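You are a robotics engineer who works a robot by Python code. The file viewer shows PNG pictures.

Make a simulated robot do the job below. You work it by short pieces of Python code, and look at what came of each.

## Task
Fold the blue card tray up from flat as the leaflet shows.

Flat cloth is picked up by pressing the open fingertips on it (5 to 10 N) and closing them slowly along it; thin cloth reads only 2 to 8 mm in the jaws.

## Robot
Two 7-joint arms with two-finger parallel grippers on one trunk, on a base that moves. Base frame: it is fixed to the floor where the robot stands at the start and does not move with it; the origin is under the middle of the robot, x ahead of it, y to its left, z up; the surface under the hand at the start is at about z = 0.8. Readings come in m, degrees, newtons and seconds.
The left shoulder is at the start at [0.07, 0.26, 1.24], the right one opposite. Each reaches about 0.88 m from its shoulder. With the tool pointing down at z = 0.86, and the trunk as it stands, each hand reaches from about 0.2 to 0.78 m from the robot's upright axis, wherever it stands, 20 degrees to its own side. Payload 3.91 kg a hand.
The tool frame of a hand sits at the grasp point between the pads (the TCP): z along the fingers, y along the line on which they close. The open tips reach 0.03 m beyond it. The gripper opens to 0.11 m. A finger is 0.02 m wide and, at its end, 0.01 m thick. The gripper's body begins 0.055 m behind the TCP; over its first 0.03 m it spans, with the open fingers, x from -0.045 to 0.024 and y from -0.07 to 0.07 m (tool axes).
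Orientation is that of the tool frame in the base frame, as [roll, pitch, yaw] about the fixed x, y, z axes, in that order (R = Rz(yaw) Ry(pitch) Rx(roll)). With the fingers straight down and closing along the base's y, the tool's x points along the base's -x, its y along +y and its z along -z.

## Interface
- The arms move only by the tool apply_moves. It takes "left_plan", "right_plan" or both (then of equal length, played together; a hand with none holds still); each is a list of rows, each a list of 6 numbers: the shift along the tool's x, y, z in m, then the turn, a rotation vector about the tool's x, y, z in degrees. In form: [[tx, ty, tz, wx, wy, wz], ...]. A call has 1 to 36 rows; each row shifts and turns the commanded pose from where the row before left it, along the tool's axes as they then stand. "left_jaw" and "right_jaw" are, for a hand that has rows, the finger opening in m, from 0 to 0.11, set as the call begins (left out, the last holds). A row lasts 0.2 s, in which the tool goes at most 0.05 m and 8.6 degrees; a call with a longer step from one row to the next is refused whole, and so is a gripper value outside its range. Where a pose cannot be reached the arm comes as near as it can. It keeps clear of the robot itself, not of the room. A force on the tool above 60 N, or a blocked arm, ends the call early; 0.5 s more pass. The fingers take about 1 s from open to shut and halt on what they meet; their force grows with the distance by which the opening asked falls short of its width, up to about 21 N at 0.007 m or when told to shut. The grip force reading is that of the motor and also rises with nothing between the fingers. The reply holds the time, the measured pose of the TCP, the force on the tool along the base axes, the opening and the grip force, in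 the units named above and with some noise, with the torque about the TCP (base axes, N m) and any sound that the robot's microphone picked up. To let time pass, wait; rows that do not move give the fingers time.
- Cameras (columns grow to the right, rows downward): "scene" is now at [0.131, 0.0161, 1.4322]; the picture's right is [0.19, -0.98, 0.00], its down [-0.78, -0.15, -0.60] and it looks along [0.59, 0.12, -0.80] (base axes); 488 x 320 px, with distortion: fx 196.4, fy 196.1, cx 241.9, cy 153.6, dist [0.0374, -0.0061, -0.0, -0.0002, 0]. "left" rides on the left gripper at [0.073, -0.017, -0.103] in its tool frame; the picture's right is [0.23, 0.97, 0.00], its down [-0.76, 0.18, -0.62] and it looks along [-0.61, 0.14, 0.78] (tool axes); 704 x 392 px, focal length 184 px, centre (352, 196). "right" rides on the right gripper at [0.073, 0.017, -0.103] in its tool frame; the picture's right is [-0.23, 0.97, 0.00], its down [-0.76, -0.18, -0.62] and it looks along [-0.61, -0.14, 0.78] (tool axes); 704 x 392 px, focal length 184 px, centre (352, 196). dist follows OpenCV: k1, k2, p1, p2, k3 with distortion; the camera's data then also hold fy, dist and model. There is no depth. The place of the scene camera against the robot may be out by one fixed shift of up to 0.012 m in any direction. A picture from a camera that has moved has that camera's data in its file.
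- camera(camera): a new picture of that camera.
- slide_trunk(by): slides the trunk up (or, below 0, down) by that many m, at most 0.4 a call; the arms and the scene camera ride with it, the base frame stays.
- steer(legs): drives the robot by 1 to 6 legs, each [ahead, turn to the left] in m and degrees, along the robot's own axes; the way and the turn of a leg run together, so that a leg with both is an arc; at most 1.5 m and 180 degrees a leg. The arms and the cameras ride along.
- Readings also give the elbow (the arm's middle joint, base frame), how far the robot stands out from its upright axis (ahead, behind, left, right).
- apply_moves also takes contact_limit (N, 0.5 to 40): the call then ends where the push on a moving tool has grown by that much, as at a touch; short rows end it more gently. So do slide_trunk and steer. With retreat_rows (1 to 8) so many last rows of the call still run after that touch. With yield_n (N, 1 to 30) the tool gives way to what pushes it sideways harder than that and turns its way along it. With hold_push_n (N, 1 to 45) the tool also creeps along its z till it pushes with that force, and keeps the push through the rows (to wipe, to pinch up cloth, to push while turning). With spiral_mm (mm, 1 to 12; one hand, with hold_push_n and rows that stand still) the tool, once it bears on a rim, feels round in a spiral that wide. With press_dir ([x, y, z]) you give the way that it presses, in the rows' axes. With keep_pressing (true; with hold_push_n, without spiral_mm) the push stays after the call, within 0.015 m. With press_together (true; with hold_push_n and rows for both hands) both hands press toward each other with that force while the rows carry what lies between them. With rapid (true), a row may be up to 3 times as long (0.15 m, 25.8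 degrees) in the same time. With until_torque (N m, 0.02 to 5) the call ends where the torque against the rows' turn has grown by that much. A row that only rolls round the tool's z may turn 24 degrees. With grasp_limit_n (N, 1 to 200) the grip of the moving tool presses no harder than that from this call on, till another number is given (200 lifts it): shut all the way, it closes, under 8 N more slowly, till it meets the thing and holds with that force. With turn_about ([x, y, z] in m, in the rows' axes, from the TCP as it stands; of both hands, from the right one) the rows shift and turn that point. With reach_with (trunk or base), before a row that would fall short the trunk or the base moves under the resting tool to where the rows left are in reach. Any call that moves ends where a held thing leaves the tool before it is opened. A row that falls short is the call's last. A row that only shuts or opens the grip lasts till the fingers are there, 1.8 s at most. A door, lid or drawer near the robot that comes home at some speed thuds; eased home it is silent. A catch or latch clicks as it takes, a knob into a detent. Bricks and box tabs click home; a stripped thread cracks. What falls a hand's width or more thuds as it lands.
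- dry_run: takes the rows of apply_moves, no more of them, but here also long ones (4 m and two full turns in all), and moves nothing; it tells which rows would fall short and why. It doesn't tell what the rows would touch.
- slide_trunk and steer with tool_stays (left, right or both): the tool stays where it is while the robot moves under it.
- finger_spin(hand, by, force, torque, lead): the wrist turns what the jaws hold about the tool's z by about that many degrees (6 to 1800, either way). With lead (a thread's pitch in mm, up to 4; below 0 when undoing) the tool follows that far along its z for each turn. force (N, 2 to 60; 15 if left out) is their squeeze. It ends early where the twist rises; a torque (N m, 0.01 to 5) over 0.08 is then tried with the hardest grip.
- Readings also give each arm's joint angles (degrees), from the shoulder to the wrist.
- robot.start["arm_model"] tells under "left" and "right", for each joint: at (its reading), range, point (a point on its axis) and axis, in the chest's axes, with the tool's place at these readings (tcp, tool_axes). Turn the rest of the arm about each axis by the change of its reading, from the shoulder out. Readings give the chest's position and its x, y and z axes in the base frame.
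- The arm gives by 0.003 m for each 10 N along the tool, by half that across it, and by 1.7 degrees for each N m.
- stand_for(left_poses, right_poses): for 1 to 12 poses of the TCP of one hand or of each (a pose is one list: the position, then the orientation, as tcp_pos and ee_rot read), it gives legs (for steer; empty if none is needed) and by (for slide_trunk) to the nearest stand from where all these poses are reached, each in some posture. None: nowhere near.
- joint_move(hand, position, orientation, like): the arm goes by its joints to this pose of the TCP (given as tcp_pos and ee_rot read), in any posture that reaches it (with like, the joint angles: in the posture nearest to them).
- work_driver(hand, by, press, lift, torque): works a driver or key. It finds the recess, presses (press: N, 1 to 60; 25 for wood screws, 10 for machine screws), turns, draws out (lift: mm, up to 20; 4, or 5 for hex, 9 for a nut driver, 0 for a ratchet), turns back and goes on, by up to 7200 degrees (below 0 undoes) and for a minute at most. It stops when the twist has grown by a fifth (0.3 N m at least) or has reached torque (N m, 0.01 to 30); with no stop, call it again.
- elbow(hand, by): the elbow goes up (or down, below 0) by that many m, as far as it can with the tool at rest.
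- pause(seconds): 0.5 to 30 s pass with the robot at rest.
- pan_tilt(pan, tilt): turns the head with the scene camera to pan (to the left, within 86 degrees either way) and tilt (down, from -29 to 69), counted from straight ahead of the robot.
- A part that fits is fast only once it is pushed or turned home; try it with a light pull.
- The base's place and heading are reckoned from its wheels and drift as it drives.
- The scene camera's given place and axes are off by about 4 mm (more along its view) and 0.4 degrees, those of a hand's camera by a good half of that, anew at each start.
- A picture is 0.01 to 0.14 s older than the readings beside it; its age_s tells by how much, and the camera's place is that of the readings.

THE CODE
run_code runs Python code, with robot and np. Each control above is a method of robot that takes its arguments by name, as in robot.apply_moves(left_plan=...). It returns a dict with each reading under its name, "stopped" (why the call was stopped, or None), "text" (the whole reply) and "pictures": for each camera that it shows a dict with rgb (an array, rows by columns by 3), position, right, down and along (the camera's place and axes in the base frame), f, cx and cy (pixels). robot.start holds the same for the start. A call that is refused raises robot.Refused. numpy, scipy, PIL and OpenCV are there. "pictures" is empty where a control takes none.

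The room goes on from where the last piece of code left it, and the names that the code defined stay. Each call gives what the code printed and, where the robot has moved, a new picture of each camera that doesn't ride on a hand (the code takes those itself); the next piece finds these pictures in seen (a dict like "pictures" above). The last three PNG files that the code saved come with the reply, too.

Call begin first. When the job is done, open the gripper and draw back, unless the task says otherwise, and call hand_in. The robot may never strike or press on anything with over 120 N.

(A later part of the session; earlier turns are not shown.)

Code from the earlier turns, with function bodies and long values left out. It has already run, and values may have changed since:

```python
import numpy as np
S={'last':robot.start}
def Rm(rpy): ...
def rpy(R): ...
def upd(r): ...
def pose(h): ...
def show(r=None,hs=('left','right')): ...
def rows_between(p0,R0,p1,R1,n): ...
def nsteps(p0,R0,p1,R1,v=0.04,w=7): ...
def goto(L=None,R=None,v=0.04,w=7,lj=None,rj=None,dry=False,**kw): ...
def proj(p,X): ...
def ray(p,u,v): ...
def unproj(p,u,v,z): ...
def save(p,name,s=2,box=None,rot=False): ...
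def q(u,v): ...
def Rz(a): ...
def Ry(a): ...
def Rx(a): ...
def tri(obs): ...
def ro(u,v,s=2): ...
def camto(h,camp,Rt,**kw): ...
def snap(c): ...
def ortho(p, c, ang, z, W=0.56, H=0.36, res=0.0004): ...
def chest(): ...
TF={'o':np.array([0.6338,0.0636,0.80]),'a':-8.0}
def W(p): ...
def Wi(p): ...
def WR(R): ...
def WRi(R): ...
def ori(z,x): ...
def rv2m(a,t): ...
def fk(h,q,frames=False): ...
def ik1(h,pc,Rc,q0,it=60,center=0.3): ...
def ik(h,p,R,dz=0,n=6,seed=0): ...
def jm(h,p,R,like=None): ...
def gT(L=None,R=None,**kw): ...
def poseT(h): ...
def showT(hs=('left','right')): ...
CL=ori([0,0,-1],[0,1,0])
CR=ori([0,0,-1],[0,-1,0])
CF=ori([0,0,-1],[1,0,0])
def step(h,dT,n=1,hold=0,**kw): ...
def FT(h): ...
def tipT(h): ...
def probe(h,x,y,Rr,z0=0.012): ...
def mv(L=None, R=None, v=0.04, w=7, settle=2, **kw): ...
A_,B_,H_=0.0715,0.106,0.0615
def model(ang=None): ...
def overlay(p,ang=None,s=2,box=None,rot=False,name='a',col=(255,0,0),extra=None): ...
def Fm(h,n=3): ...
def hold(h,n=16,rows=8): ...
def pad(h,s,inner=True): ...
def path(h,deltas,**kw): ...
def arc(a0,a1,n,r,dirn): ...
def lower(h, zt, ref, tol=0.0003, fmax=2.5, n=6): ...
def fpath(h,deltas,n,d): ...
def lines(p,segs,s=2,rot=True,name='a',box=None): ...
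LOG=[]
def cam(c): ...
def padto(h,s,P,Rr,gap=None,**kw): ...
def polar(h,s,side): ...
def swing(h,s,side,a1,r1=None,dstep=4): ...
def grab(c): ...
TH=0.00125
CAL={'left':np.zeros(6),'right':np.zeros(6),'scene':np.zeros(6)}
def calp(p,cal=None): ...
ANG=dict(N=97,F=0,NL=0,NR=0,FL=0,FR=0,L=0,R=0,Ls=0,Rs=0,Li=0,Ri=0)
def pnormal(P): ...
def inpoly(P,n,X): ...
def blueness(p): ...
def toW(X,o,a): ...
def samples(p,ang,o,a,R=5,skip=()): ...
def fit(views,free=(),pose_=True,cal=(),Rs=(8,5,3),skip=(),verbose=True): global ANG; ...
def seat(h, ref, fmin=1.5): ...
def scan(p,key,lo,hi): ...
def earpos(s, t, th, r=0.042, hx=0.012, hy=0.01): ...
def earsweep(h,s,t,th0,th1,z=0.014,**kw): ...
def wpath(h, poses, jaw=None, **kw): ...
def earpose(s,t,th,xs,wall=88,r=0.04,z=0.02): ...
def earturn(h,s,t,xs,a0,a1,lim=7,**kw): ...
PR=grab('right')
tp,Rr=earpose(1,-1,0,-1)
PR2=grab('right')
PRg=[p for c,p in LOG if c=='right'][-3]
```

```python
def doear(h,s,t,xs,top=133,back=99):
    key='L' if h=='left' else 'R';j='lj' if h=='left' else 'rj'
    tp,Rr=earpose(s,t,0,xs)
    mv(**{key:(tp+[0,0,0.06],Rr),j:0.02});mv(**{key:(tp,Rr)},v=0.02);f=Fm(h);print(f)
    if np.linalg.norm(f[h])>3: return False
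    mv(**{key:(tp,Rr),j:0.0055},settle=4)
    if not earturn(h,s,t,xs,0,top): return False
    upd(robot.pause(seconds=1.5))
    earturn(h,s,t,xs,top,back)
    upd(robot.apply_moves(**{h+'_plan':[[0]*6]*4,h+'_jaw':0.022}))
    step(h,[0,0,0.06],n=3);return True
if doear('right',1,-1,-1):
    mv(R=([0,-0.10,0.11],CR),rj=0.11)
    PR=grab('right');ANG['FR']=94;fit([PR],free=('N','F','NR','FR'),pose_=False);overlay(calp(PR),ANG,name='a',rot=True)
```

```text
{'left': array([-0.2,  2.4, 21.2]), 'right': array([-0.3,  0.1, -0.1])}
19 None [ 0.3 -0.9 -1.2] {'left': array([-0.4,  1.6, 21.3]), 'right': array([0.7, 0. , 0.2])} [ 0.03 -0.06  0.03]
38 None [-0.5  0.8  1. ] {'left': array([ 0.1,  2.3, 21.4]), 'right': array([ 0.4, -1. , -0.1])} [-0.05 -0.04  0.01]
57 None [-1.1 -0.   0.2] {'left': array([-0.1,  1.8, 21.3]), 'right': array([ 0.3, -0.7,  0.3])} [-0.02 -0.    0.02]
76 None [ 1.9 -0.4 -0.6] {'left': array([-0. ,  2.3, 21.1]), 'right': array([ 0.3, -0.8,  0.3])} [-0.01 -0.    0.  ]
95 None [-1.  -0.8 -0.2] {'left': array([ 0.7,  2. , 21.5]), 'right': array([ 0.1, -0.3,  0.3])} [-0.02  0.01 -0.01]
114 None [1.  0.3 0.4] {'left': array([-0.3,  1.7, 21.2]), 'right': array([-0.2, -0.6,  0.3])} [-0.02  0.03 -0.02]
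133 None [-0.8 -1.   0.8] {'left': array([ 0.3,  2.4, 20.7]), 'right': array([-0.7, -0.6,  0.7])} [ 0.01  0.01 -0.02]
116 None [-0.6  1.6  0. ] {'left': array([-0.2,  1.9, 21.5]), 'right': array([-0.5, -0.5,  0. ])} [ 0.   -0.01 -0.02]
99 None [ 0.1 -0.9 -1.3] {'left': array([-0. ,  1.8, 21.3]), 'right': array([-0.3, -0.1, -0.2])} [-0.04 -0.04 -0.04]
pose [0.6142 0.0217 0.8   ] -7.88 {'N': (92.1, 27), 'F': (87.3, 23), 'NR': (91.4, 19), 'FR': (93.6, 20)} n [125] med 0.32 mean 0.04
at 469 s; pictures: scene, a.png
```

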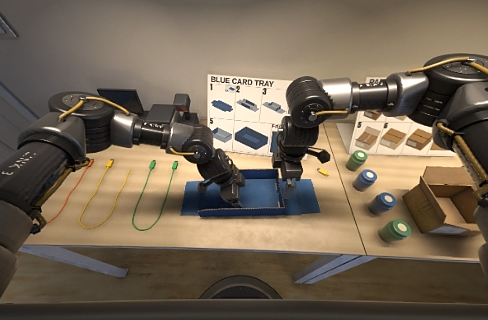

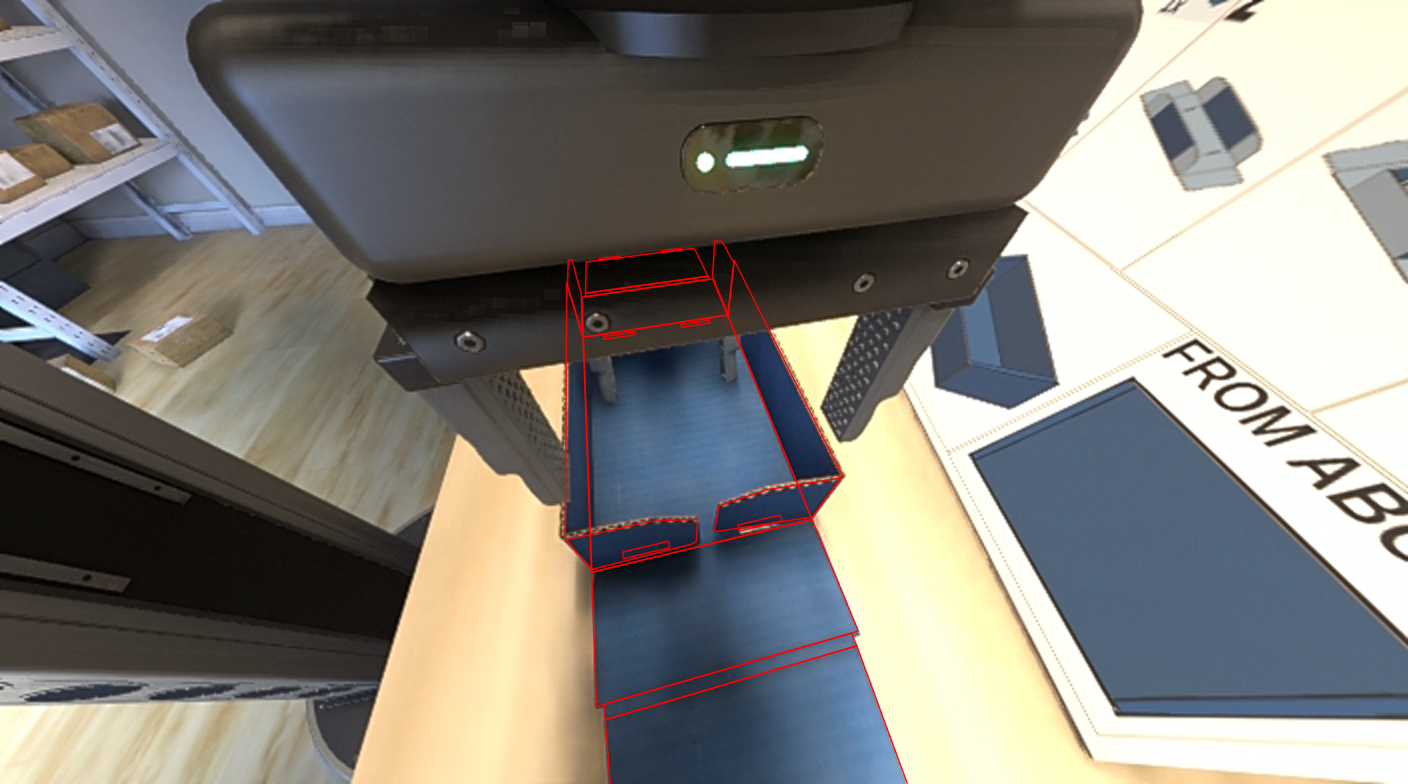

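```python
step('left',[0,0,0.03],n=3)
mv(L=([0.0,0.12,0.11],CL),lj=0.11)
HR2=Rx(22)@CR
mv(R=([0.0,-0.025,0.10],HR2),rj=0.09)
mv(R=([0.0,-0.025,0.016],HR2),v=0.02)
hold('right',22,rows=10);print(Fm('right'),tipT('right')*1000)
VL=[grab('left')]
mv(L=([0.0,0.15,0.10],CF));VL.append(grab('left'))
mv(L=([0.04,0.17,0.09],CR));VL.append(grab('left'))
fit(VL,free=('N','F'),cal=('left',),Rs=(8,6,4,3));print(CAL['left'][:3]*1000,np.degrees(CAL['left'][3:]))
overlay(calp(VL[0]),ANG,name='a',rot=True);overlay(calp(VL[2]),ANG,name='b',rot=True)
```

```text
{'left': array([-0. , -0.2,  0.1]), 'right': array([-0.8, -3.1, 21.6])} [ -0.3298 -26.6477   6.7438]
pose [0.6158 0.0237 0.8   ] -8.28 {'N': (89.4, 38), 'F': (88.5, 11)} n [111, 154, 93] med 0.33 mean 0.03
[ 1.7757 -0.1392 -0.1504] [0.0359 0.0743 0.008 ]
at 489 s; pictures: scene, a.png, b.png
```

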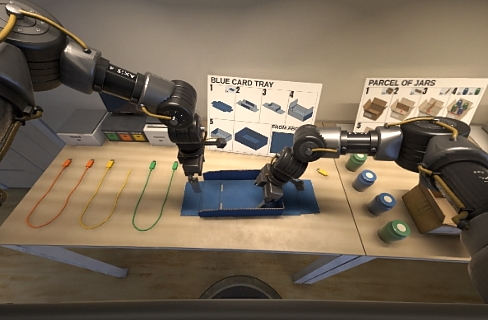

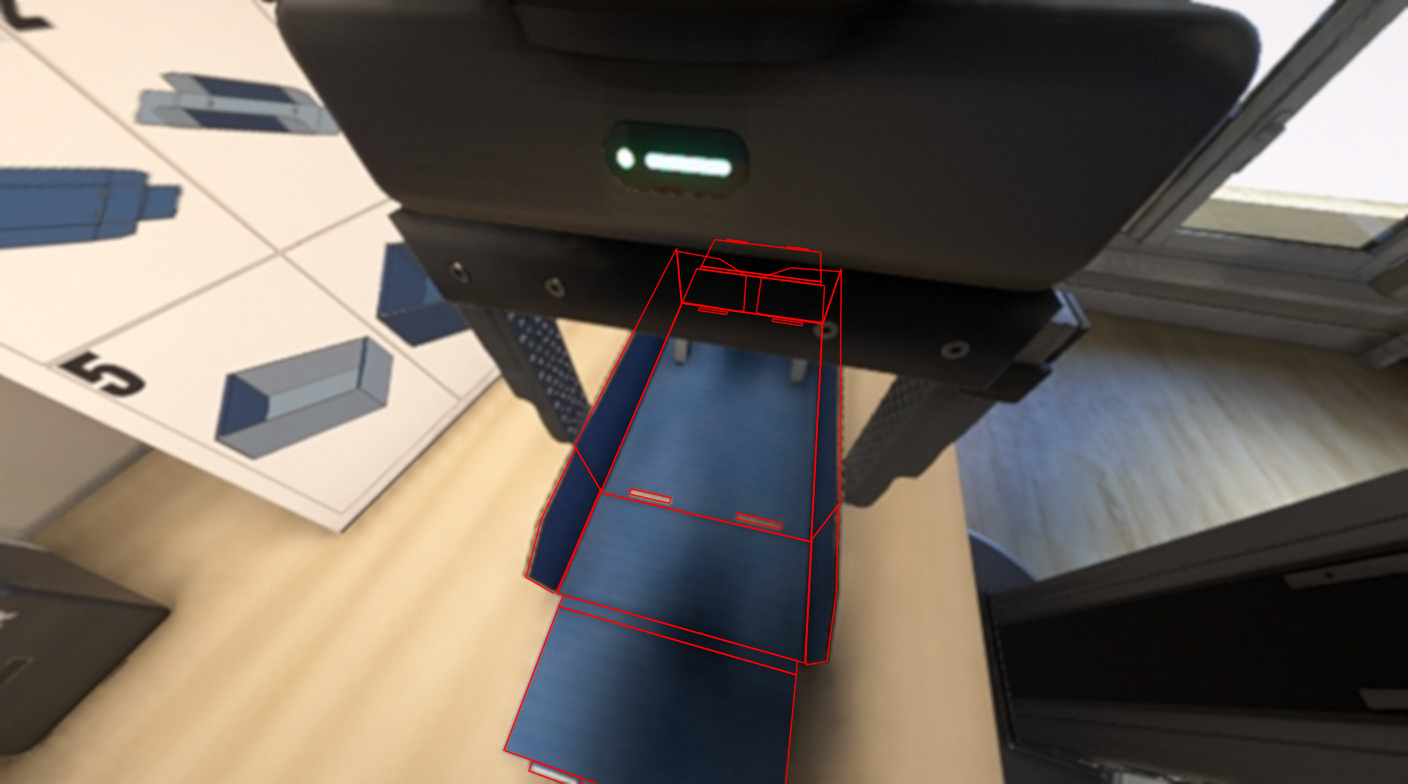

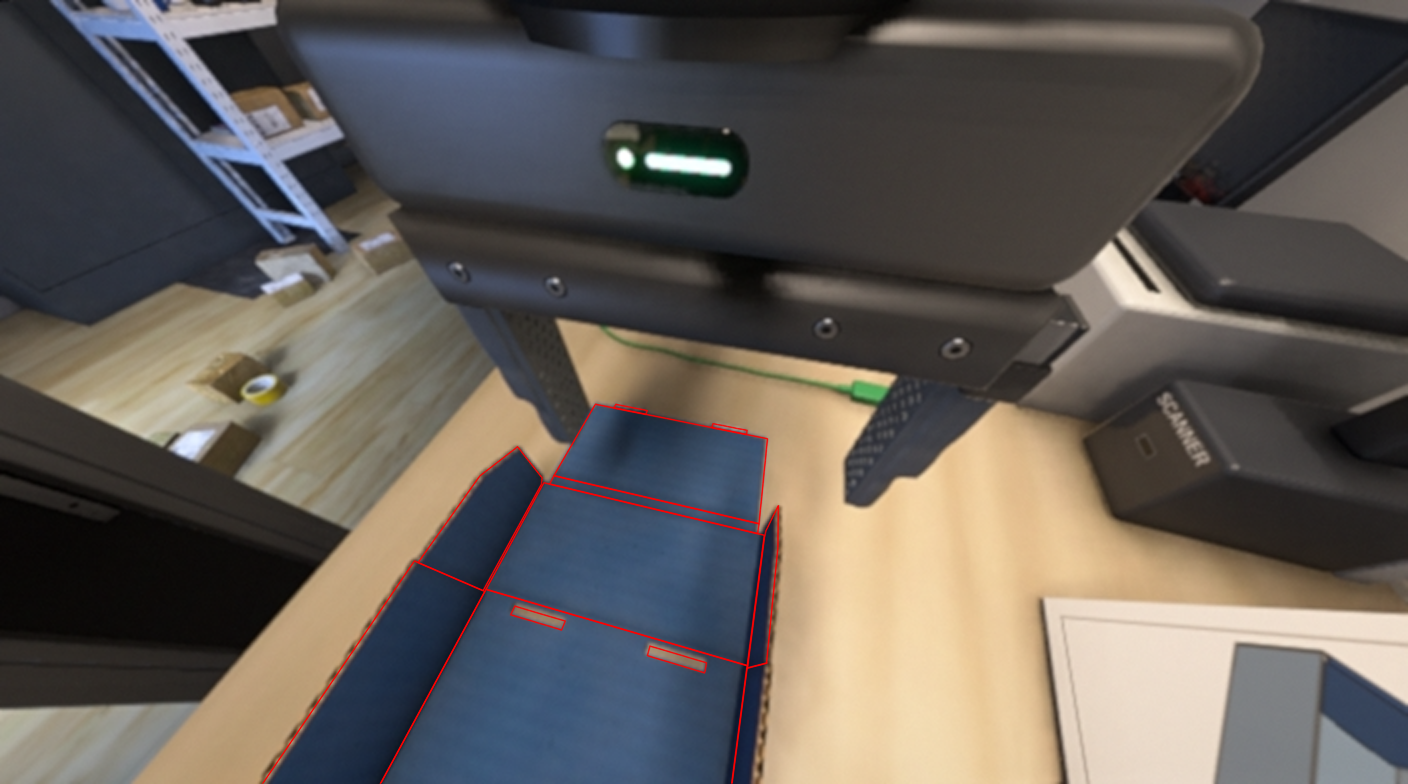

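```python
print(S['last']['right_elbow'])
if doear('left',1,1,-1):
    mv(L=([-0.03,0.15,0.09],CF))
    if doear('left',-1,1,1):
        mv(L=([0,0.10,0.11],CL),lj=0.11)
        PL=grab('left');ANG['FL']=94;ANG['NL']=94;fit([PL],free=('N','F','NL','FL'),pose_=False);overlay(calp(PL),ANG,name='a',rot=True)
```

```text
[0.5087, -0.3225, 1.1427]
{'left': array([0.1, 0.3, 0.2]), 'right': array([-0.5, -2.8, 21.2])}
19 None [ 0.5 -1.5 -0.3] {'left': array([0.7, 0.3, 0.8]), 'right': array([-0.3, -2.6, 21.3])} [0.02 0.01 0.01]
38 None [-1.4  0.7 -0.9] {'left': array([0.4, 0.9, 0. ]), 'right': array([-0.5, -2.5, 20.7])} [ 0.05 -0.02  0.02]
57 None [-0.6  0.4  1.8] {'left': array([0.9, 0.9, 0.2]), 'right': array([-0.6, -2.6, 21.6])} [ 0.03 -0.03 -0.01]
76 None [ 1.4  0.5 -0.2] {'left': array([0.1, 0.9, 0.5]), 'right': array([-0.1, -2.5, 21.1])} [ 0.03 -0.01 -0.03]
95 None [-1.9 -0.6 -0.6] {'left': array([0.3, 1.1, 0. ]), 'right': array([ 0.4, -2.2, 20.9])} [ 0.03 -0.01 -0.01]
114 None [ 0.5 -0.2 -0.1] {'left': array([-0.1,  1. ,  0.6]), 'right': array([-0.2, -2.9, 21.1])} [ 0.04  0.03 -0.02]
133 None [-0.5 -0.2  0.4] {'left': array([-0.2,  0.4,  0.1]), 'right': array([-0. , -2.6, 21.2])} [-0.01 -0.01  0.01]
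116 None [-0.2 -0.1 -1.2] {'left': array([-0.4,  0.3, -0.3]), 'right': array([ 0. , -2.5, 20.9])} [0.01 0.01 0.  ]
99 None [ 0.1 -1.   1.2] {'left': array([ 0.3, -0.3, -0.1]), 'right': array([-0.3, -2. , 20.8])} [ 0.    0.   -0.03]
{'left': array([-0.1,  0.4,  0.2]), 'right': array([-0.3, -2.4, 20.8])}
19 None [-1.7 -0.1  0.4] {'left': array([-0.1, -0. ,  0.7]), 'right': array([-0.3, -1.8, 20.6])} [-0.    0.02 -0.01]
38 None [-0.2 -0.  -0.3] {'left': array([-0.4,  0.8, -0.4]), 'right': array([-0.2, -1.9, 20.8])} [ 0.03  0.02 -0.05]
57 None [ 0.6  0.8 -1. ] {'left': array([-0.8,  0.5, -0.2]), 'right': array([ 0.2, -2. , 20.4])} [0.   0.06 0.02]
76 None [ 0.1 -0.9  1.8] {'left': array([-0.6,  0.7,  0.2]), 'right': array([ 0.2, -2.1, 21. ])} [ 0.04 -0.02  0.05]
95 None [ 0.  -0.3  0.6] {'left': array([0.4, 1. , 0.9]), 'right': array([-0.2, -2. , 20.8])} [0.01 0.   0.  ]
114 None [ 0.2  2.4 -1.6] {'left': array([-0.1,  0.6,  0.5]), 'right': array([-0.7, -2.3, 20.8])} [ 0.01 -0.02 -0.01]
133 None [ 0.9 -1.8  0.2] {'left': array([0.6, 1.3, 0.8]), 'right': array([-0.4, -2.5, 20.9])} [ 0.01  0.   -0.01]
116 None [-0.9  1.3 -0.2] {'left': array([0.1, 0.5, 0.6]), 'right': array([-0.6, -2.6, 20.7])} [0.01 0.01 0.02]
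99 None [-1.3 -1.7  0.1] {'left': array([-0.2, -0. ,  0. ]), 'right': array([-0.7, -1.9, 20.8])} [ 0.01 -0.01  0.01]
pose [0.6158 0.0237 0.8   ] -8.28 {'N': (89.9, 17), 'F': (87.2, 22), 'NL': (97.0, 9), 'FL': (94.4, 9)} n [94] med 0.27 mean -0.02
at 546 s; pictures: scene, a.png
```

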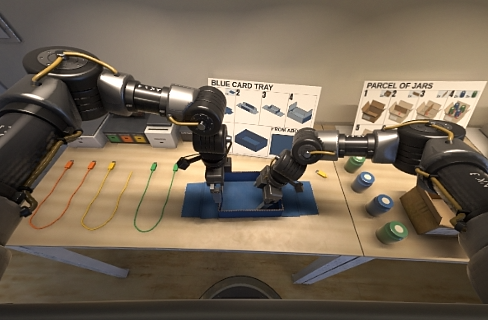

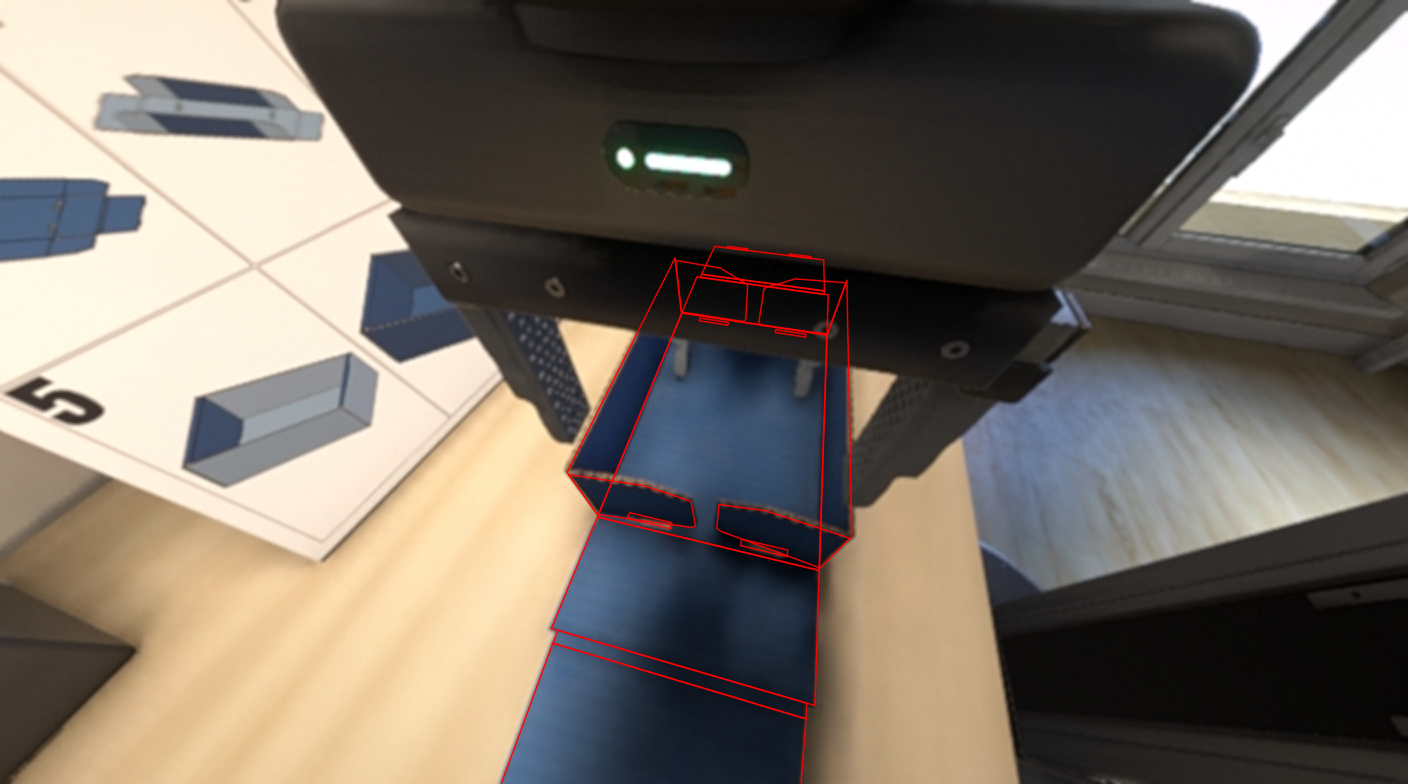

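```python
step('right',[0,0,0.03],n=3)
mv(R=([0.0,-0.05,0.12],CR))
mv(R=([0.0,-0.32,0.17],CR))
mv(L=([-0.0715,0.04,0.09],CL),lj=0.025,settle=4)
mv(L=([-0.0715,0.04,0.022],CL),v=0.02);mv(L=([-0.0715,0.04,0.022],CL));showT(['left'])
r=upd(robot.apply_moves(left_plan=[[0]*6]*6,left_jaw=0.0));showT(['left']);print(r['left_grasp_force'])
def tippose(G,t,a,lift=0.002):
    Rr=Rx(-t*a);c=np.array([0,t*B_,TH]);return c+Rr@(G[0]-c)+[0,0,lift*min(1,a/10)],Rr@G[1]
def tiptray(h,G,t,a0,a1,lim=8,dstep=12):
    A=np.linspace(a0,a1,max(1,int(np.ceil(abs(a1-a0)/dstep)))+1)
    for b0,b1 in zip(A[:-1],A[1:]):
        r=wpath(h,[tippose(G,t,b) for b in np.linspace(b0,b1,5)[1:]]);f=Fm(h,2)
        print(round(b1),r['stopped'],np.round((tipT(h)-tippose(G,t,b1)[0])*1000,1),f[h],np.round(Rz(-TF['a'])@S['last'][h+'_moment'],2))
        if np.linalg.norm(f[h])>lim or r['stopped']: return False
    return True
G=(tipT('left'),poseT('left')[1])
ok=tiptray('left',G,1,0,36)
ps=grab('scene');save(ps,'a',5,(130,110,350,250))
PL=grab('left');save(PL,'b',2,rot=True)
```

```text
t 557.4 stopped: None
  left tcp [-72.3  40.5  53.6] tip [-72.2  40.5  23.6] z [ 0.  0. -1.] x [0. 1. 0.] F [ 0.2 -0.7 -0.1] gap 0.0247 q [88, -3, -114, 108, -68, -9, 111]
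  ! left_mean force: [0.07, 0.12, -0.09]
  ! right_mean force: [0.1, 0.52, 0.14]
t 559.2 stopped: None
  left tcp [-72.1  40.3  53.5] tip [-72.1  40.3  23.5] z [ 0. -0. -1.] x [ 0.  1. -0.] F [-0.1 -0.5  1.2] gap 0.0024 q [88, -4, -114, 108, -68, -9, 111]
  ! left_mean force: [0.1, -0.09, 0.22]
  ! right_mean force: [0.01, 0.05, -0.01]
20.8
12 None [0.3 1.4 0.4] [ 0.1 -0.   0.9] [ 0.15 -0.01 -0.02]
24 None [-0.8 -1.   1.7] [-0.1 -0.2  1.2] [ 0.25  0.03 -0.02]
36 None [-0.9  1.2 -0.3] [-0.1  0.8  2.6] [0.26 0.02 0.01]
at 566 s; pictures: scene, a.png, b.png
```

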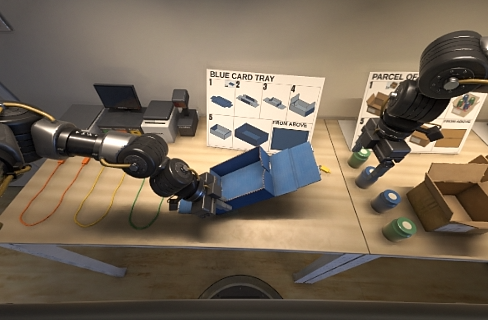

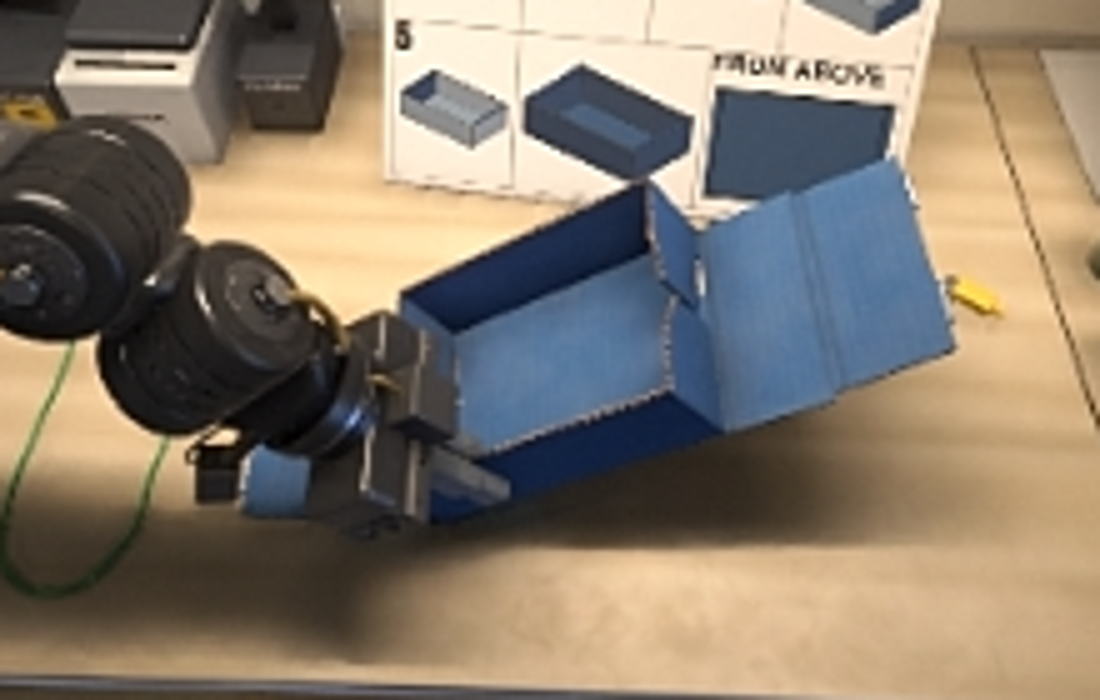

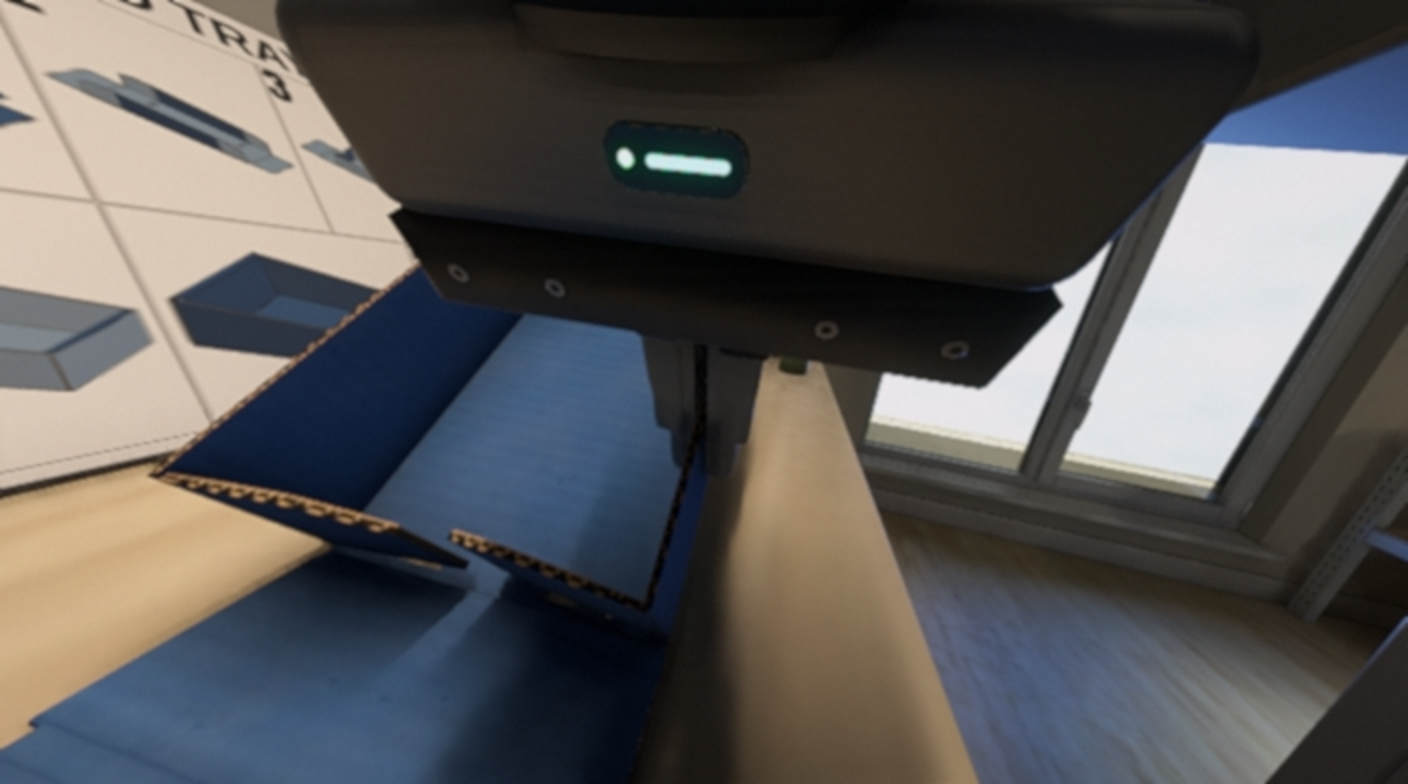

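```python
print(S['last']['left_elbow'])
ok=tiptray('left',G,1,36,56,dstep=10);print(S['last']['left_elbow'])
upd(robot.pause(seconds=1.5))
ps=grab('scene');save(ps,'a',5,(110,90,350,250))
ok=tiptray('left',G,1,56,0,dstep=19)
r=upd(robot.apply_moves(left_plan=[[0]*6]*5,left_jaw=0.025))
step('left',[0,0,0.07],n=3)
mv(L=([0,0.17,0.13],CL),lj=0.11)
PL=grab('left');ps=grab('scene');ANG['L']=22
fit([PL,ps],free=('N','F','L','Li','NL','FL'))
overlay(calp(PL),ANG,name='b',rot=True);overlay(calp(ps),ANG,s=6,box=(150,140,340,240),name='c')
```

```text
[0.6405, 0.4871, 1.161]
46 None [ 1.9 -0.9 -1.5] [-0.9  0.1  1.5] [0.15 0.08 0.05]
56 None [-1.6 -1.9  1.1] [0.1 0.7 0.9] [ 0.15  0.01 -0.01]
[0.5822, 0.584, 1.1165]
37 None [ 0.5  1.1 -1.1] [ 0.2  0.  -0.2] [ 0.03  0.03 -0.04]
19 None [-0.8  0.5  1.7] [0.2 0.3 0. ] [0.03 0.02 0.04]
0 None [-0.5  0.6  0.3] [-0.6 -0.6  4.6] [-0.12 -0.01  0.02]
pose [0.6149 0.0245 0.8   ] -8.95 {'N': (92.6, 53), 'F': (86.2, 61), 'L': (31.9, 49), 'Li': (3.0, 58), 'NL': (94.9, 13), 'FL': (90.1, 13)} n [122, 240] med 0.28 mean -0.07
at 584 s; pictures: scene, a.png, b.png, c.png
```

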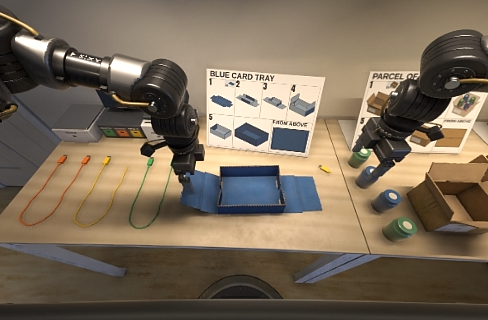

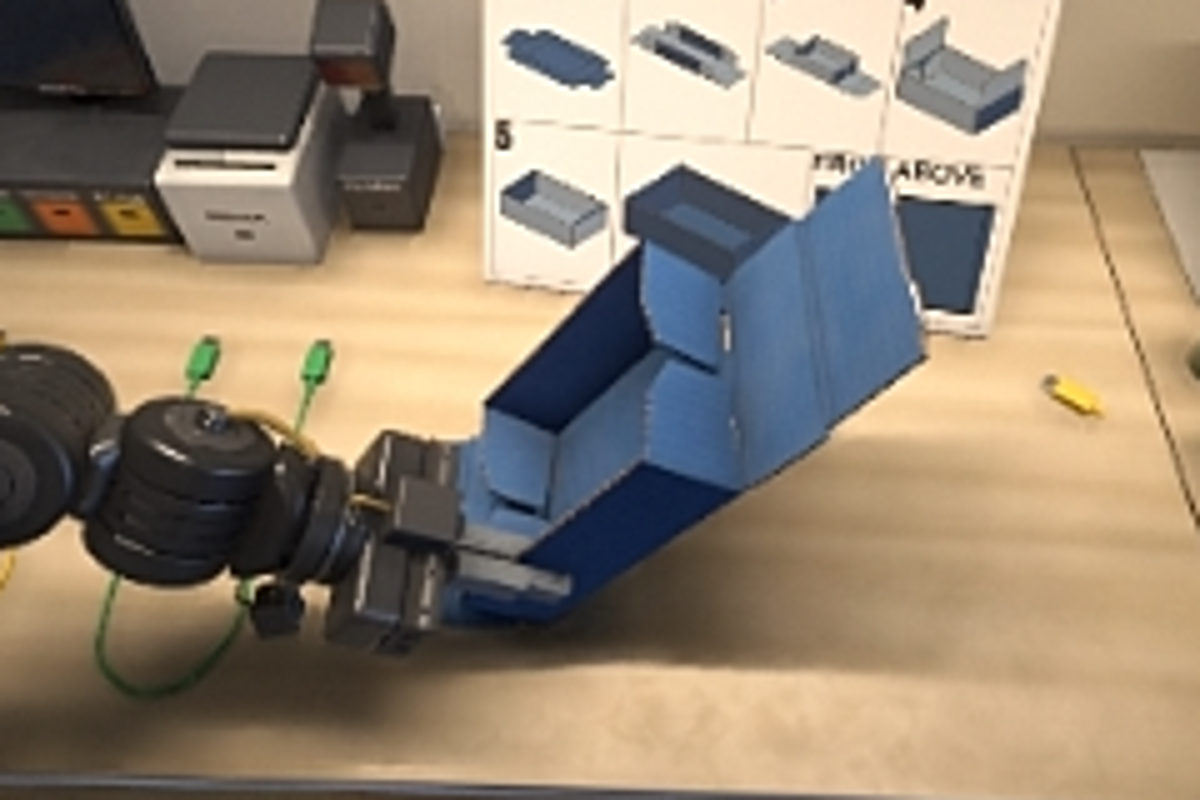

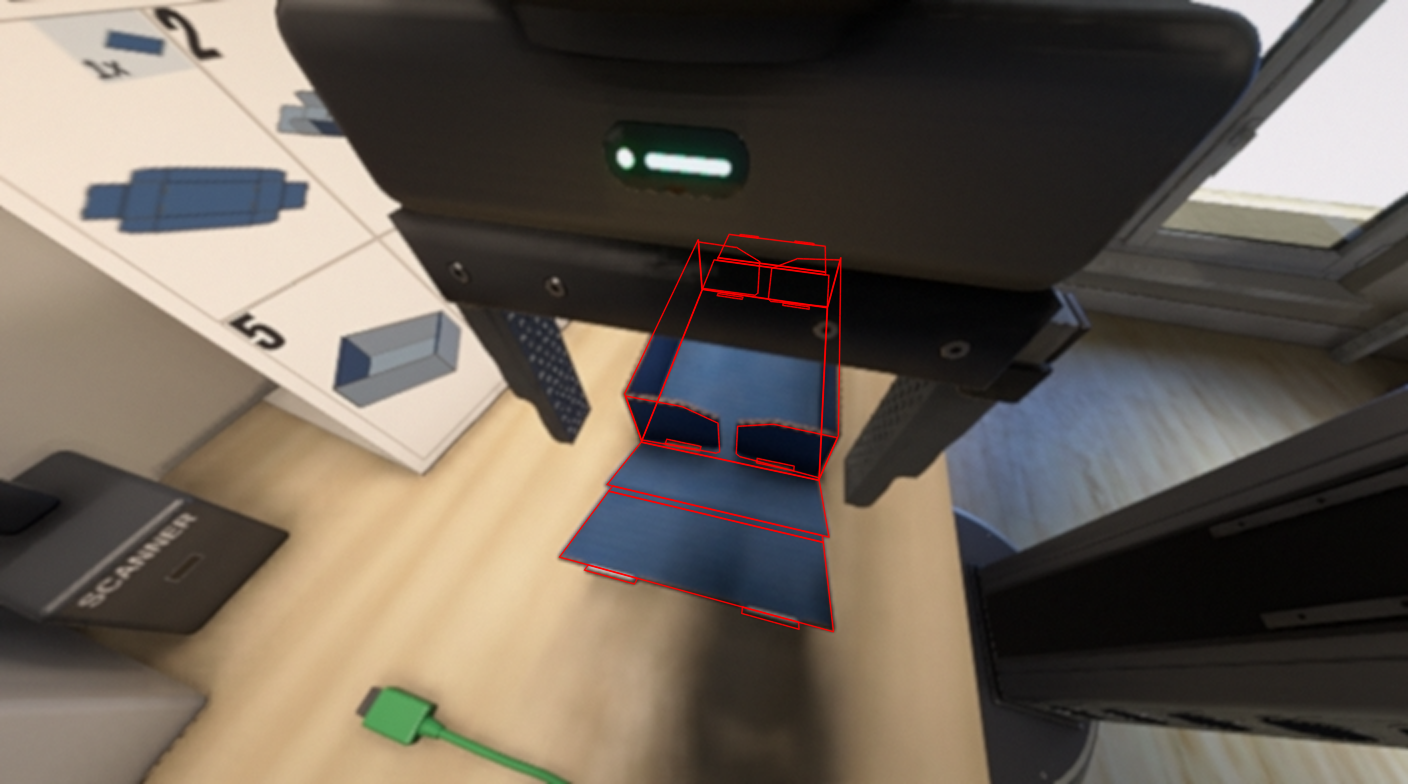

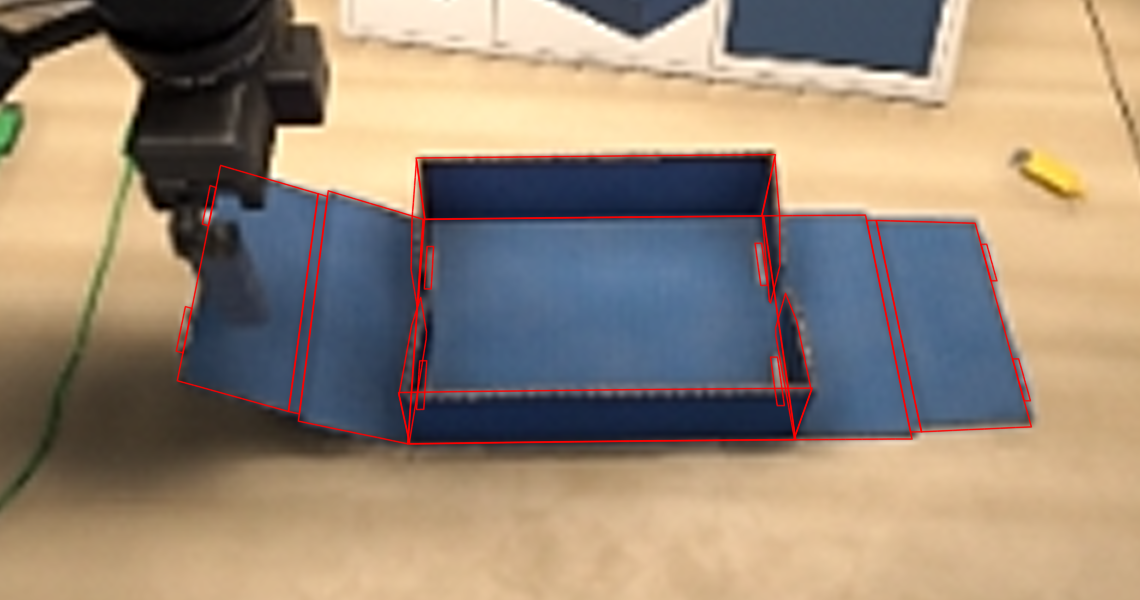

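```python
mv(L=([0.0,0.30,0.20],CL),R=([-0.05,-0.12,0.13],CR))
mv(R=([-0.05,-0.20,0.20],CF));mv(R=([-0.05,-0.22,0.22],Rx(-30)@CL))
Q1=grab('right');save(Q1,'a',2,rot=True)
mv(R=([-0.12,-0.22,0.14],Rx(-30)@CL))
Q2=grab('right');save(Q2,'b',2,rot=True);showT()
```

```text
t 596.8 stopped: None
  left tcp [ -1.  299.2 229.1] tip [ -1.  299.3 199.1] z [-0.  0. -1.] x [-0.  1.  0.] F [ 1.2  1.1 -0.6] gap 0.11 q [115, 39, -115, 124, -72, 11, 83]
  right tcp [-119.6 -205.7  168. ] tip [-119.4 -220.5  141.9] z [ 0.   -0.49 -0.87] x [-0.    0.87 -0.49] F [ 0.4  0.1 -0.7] gap 0.0898 q [113, 1, -131, 141, -70, 5, -53]
  ! left_mean force: [0.44, -0.46, 0.05]
  ! right_mean force: [0.09, 0.08, -0.14]
at 597 s; pictures: scene, a.png, b.png
```

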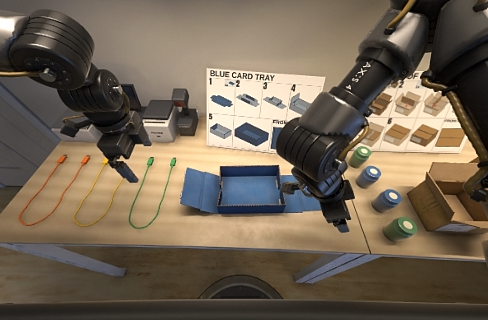

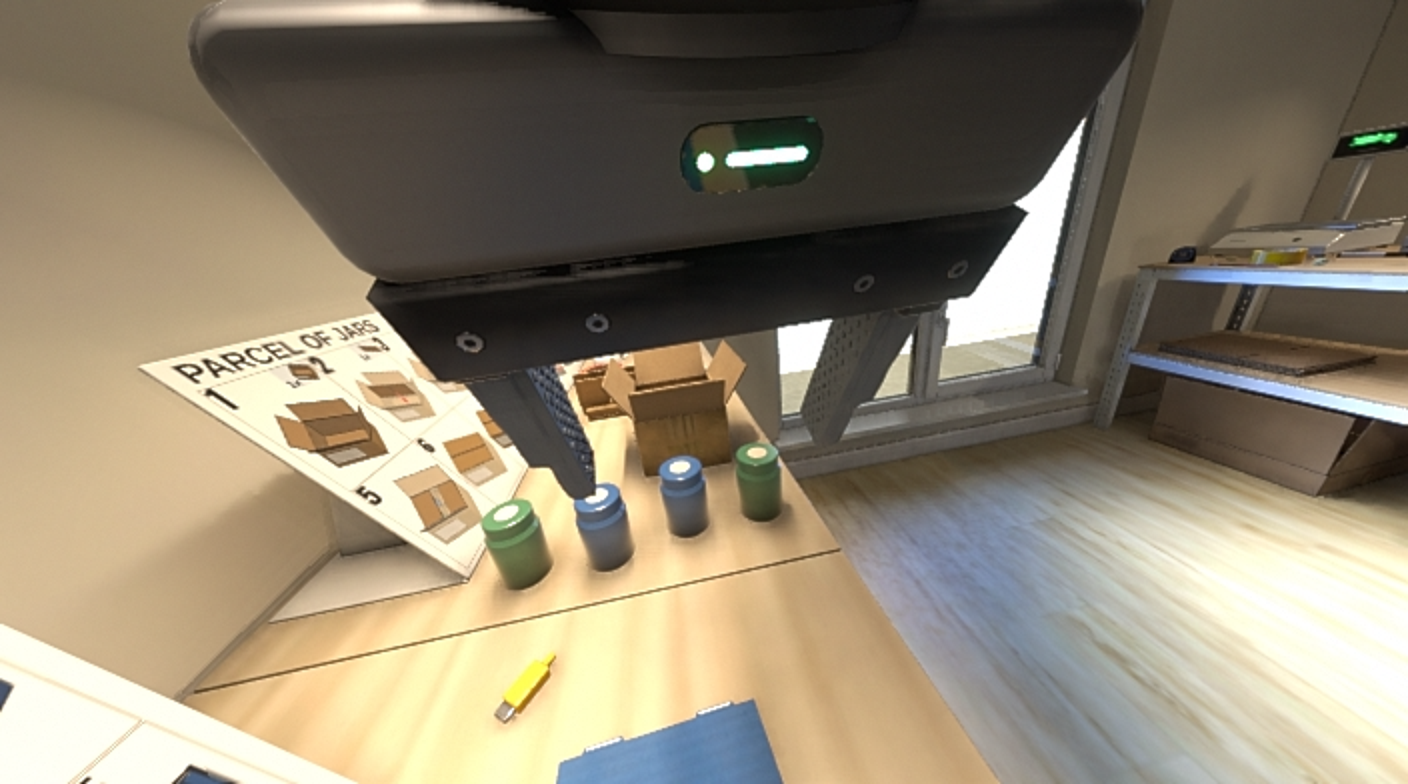

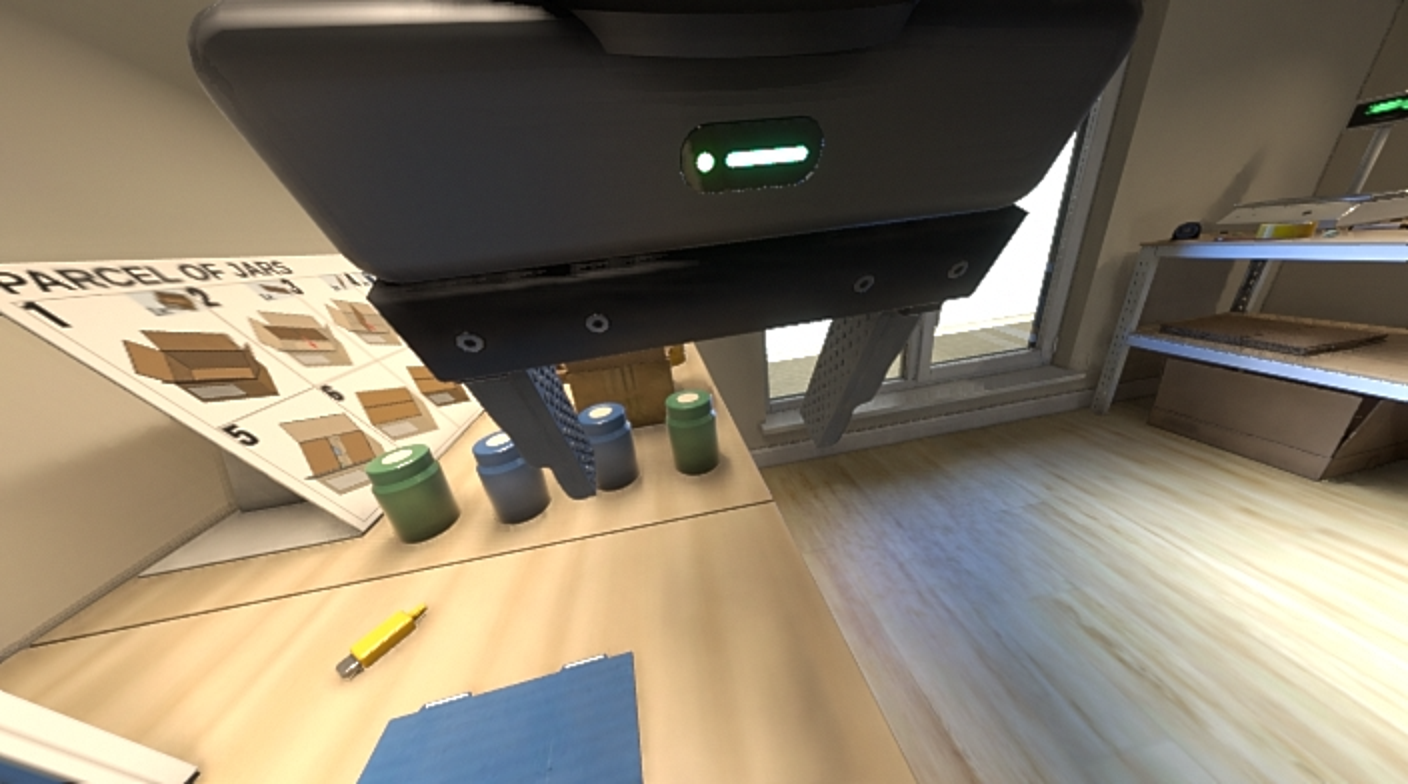

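```python
q1,q2=calp(Q1),calp(Q2)
for n,a,b in (('jar1',(757,453),(688,398)),('jar2',(680,467),(601,412)),('jar4',(507,512),(397,457))):
    X,e=tri([(q1,*ro(*a)),(q2,*ro(*b))]);print(n,Wi(X),e)
for n,a in (('boxNL',(730,461)),('boxFL',(645,475))): print(n,Wi(unproj(q1,*ro(*a),0.8)))
cs=calp(ps)
for n,a,b in (('flapN',(724,380),(428,176)),('flapF',(632,394),(431,163))):
    X,e=tri([(q1,*ro(*a)),(cs,*b)]);print(n,Wi(X),e)
save(ps,'a',6,(340,120,488,260))
```

```text
jar1 [-0.1382 -0.4351  0.0706] [[-0.1, 0.2], [0.1, -0.2]]
jar2 [-0.0501 -0.4392  0.071 ] [[-0.1, 0.2], [0.1, -0.2]]
jar4 [ 0.1278 -0.422   0.0718] [[0.1, -0.2], [-0.2, 0.2]]
boxNL [-0.1279 -0.5366  0.    ]
boxFL [-0.0045 -0.5469  0.    ]
flapN [-0.0838 -0.402   0.2024] [[10.5, 11.5], [-7.9, 9.8]]
flapF [-0.0012 -0.5063  0.1533] [[5.3, 4.3], [-2.4, 5.2]]
at 597 s; pictures: a.png
```

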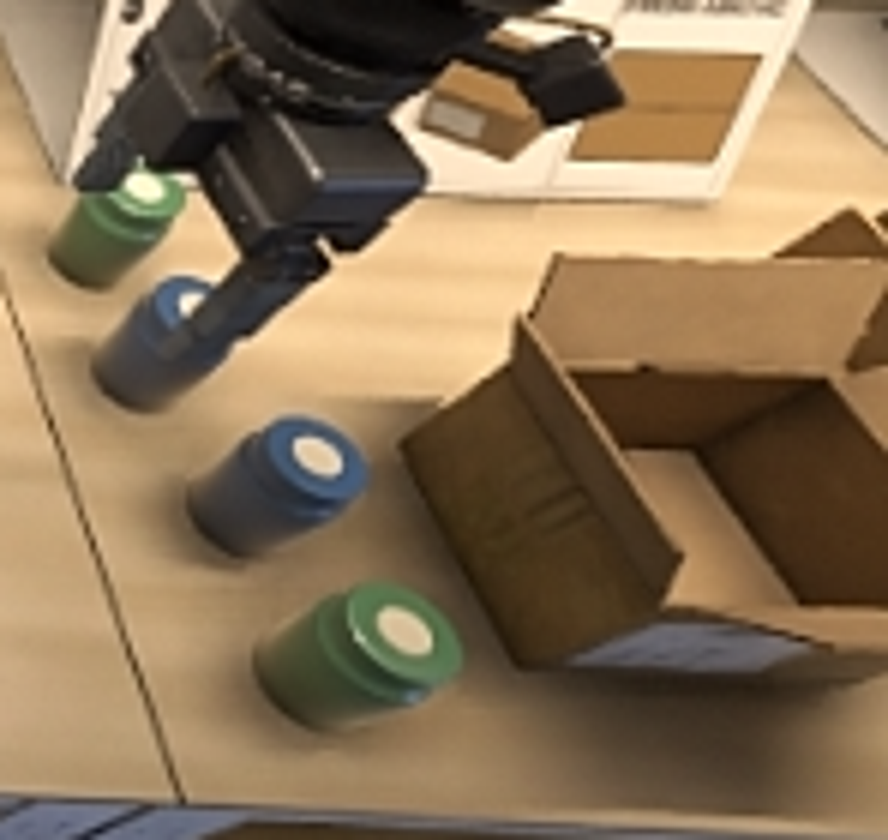

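```python
for n,a,b in (('flapN',(724,380),(453.7,212.5)),('flapF',(632,394),(426.3,172.7))):
    X,e=tri([(q1,*ro(*a)),(cs,*b)]);print(n,Wi(X),e)
mv(R=([-0.05,-0.15,0.15],CF));mv(L=([0.0,0.33,0.24],CL),R=([-0.07,-0.04,0.10],CR),rj=0.025)
mv(R=([-0.0705,-0.04,0.022],CR),v=0.02);mv(R=([-0.0705,-0.04,0.022],CR));showT()
r=upd(robot.apply_moves(right_plan=[[0]*6]*6,right_jaw=0.0));showT(['right']);print(r['right_grasp_force'])
G=(tipT('right'),poseT('right')[1])
ok=tiptray('right',G,-1,0,42,dstep=14);print(S['last']['right_elbow'],Wi(S['last']['right_elbow']))
```

```text
flapN [-0.124  -0.5056  0.1374] [[-0.0, -0.0], [-0.1, -0.0]]
flapF [-0.0107 -0.5013  0.143 ] [[0.3, 0.2], [-0.2, 0.3]]
t 607.6 stopped: None
  left tcp [  0.2 329.6 269.3] tip [  0.2 329.6 239.3] z [-0.  0. -1.] x [-0.  1.  0.] F [ 0.9 -0.1  0.2] gap 0.11 q [124, 42, -120, 123, -72, 17, 78]
  right tcp [-71.9 -40.   52.5] tip [-71.8 -40.   22.5] z [ 0. -0. -1.] x [-0. -1.  0.] F [ 0.9 -0.5 -0.5] gap 0.0253 q [94, 3, -124, 116, -58, -11, 108]
  ! left_mean force: [0.21, 0.11, 0.2]
  ! right_mean force: [0.22, -0.19, 0.21]
t 609.4 stopped: None
  right tcp [-71.9 -39.9  52.4] tip [-71.8 -40.   22.4] z [ 0. -0. -1.] x [ 0.01 -1.    0.  ] F [-0.3  0.5  0.7] gap 0.0022 q [94, 3, -124, 116, -58, -11, 108]
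  ! left_mean force: [0.05, 0.03, 0.02]
  ! right_mean force: [0.21, 0.1, 0.03]
21.4
14 None [ 0.6 -0.1  0.8] [0.1 0.  0.6] [-0.16  0.01  0.  ]
28 None [ 0.5 -0.3  0.3] [-0.5  0.4  3.6] [-0.32  0.02  0.04]
42 None [0.6 1.8 0.1] [-0.7  1.   7.3] [-0.21 -0.01  0.02]
[0.4363, -0.431, 1.183] [-0.1056 -0.4777  0.383 ]
at 615 s; pictures: scene
```

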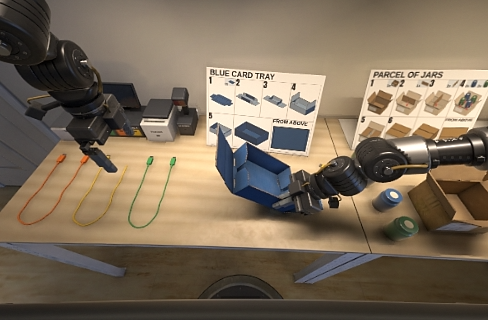

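```python
tippose.__defaults__=(0.0048,)
ok=tiptray('right',G,-1,42,56,dstep=7);print(Wi(S['last']['right_elbow']))
upd(robot.pause(seconds=1.5))
ok=tiptray('right',G,-1,56,0,dstep=19)
r=upd(robot.apply_moves(right_plan=[[0]*6]*5,right_jaw=0.025))
step('right',[0,0,0.07],n=3)
mv(R=([0,-0.17,0.13],CR),rj=0.11)
PR=grab('right');ps=grab('scene');ANG['R']=30
fit([PR,ps],free=('N','F','L','Li','R','Ri','NR','FR'))
overlay(calp(PR),ANG,name='b',rot=True);overlay(calp(ps),ANG,s=6,box=(150,140,340,240),name='c')
```

```text
49 None [ 0.9 -1.7 -1.7] [ 0.2 -0.5  3.3] [-0.2   0.03  0.  ]
56 None [-0.4  0.6  0. ] [-0.5  0.2  1.1] [-0.07 -0.01  0.02]
[-0.1561 -0.5177  0.3604]
37 None [-2.5 -0.3  0.3] [-0.4  0.1 -0.3] [-0.05  0.01 -0.01]
19 None [1.3 0.4 0.2] [0.2 0.5 0. ] [-0.05  0.    0.03]
0 None [ 0.2 -0.3  0.8] [ 0.1 -0.2  2. ] [ 0.3  -0.01 -0.05]
pose [0.6125 0.0211 0.8   ] -8.01 {'N': (92.7, 41), 'F': (86.5, 63), 'L': (34.8, 21), 'Li': (-4.6, 40), 'R': (29.1, 40), 'Ri': (5.4, 61), 'NR': (89.4, 22), 'FR': (91.0, 25)} n [115, 247] med 0.28 mean -0.06
at 630 s; pictures: scene, b.png, c.png
```

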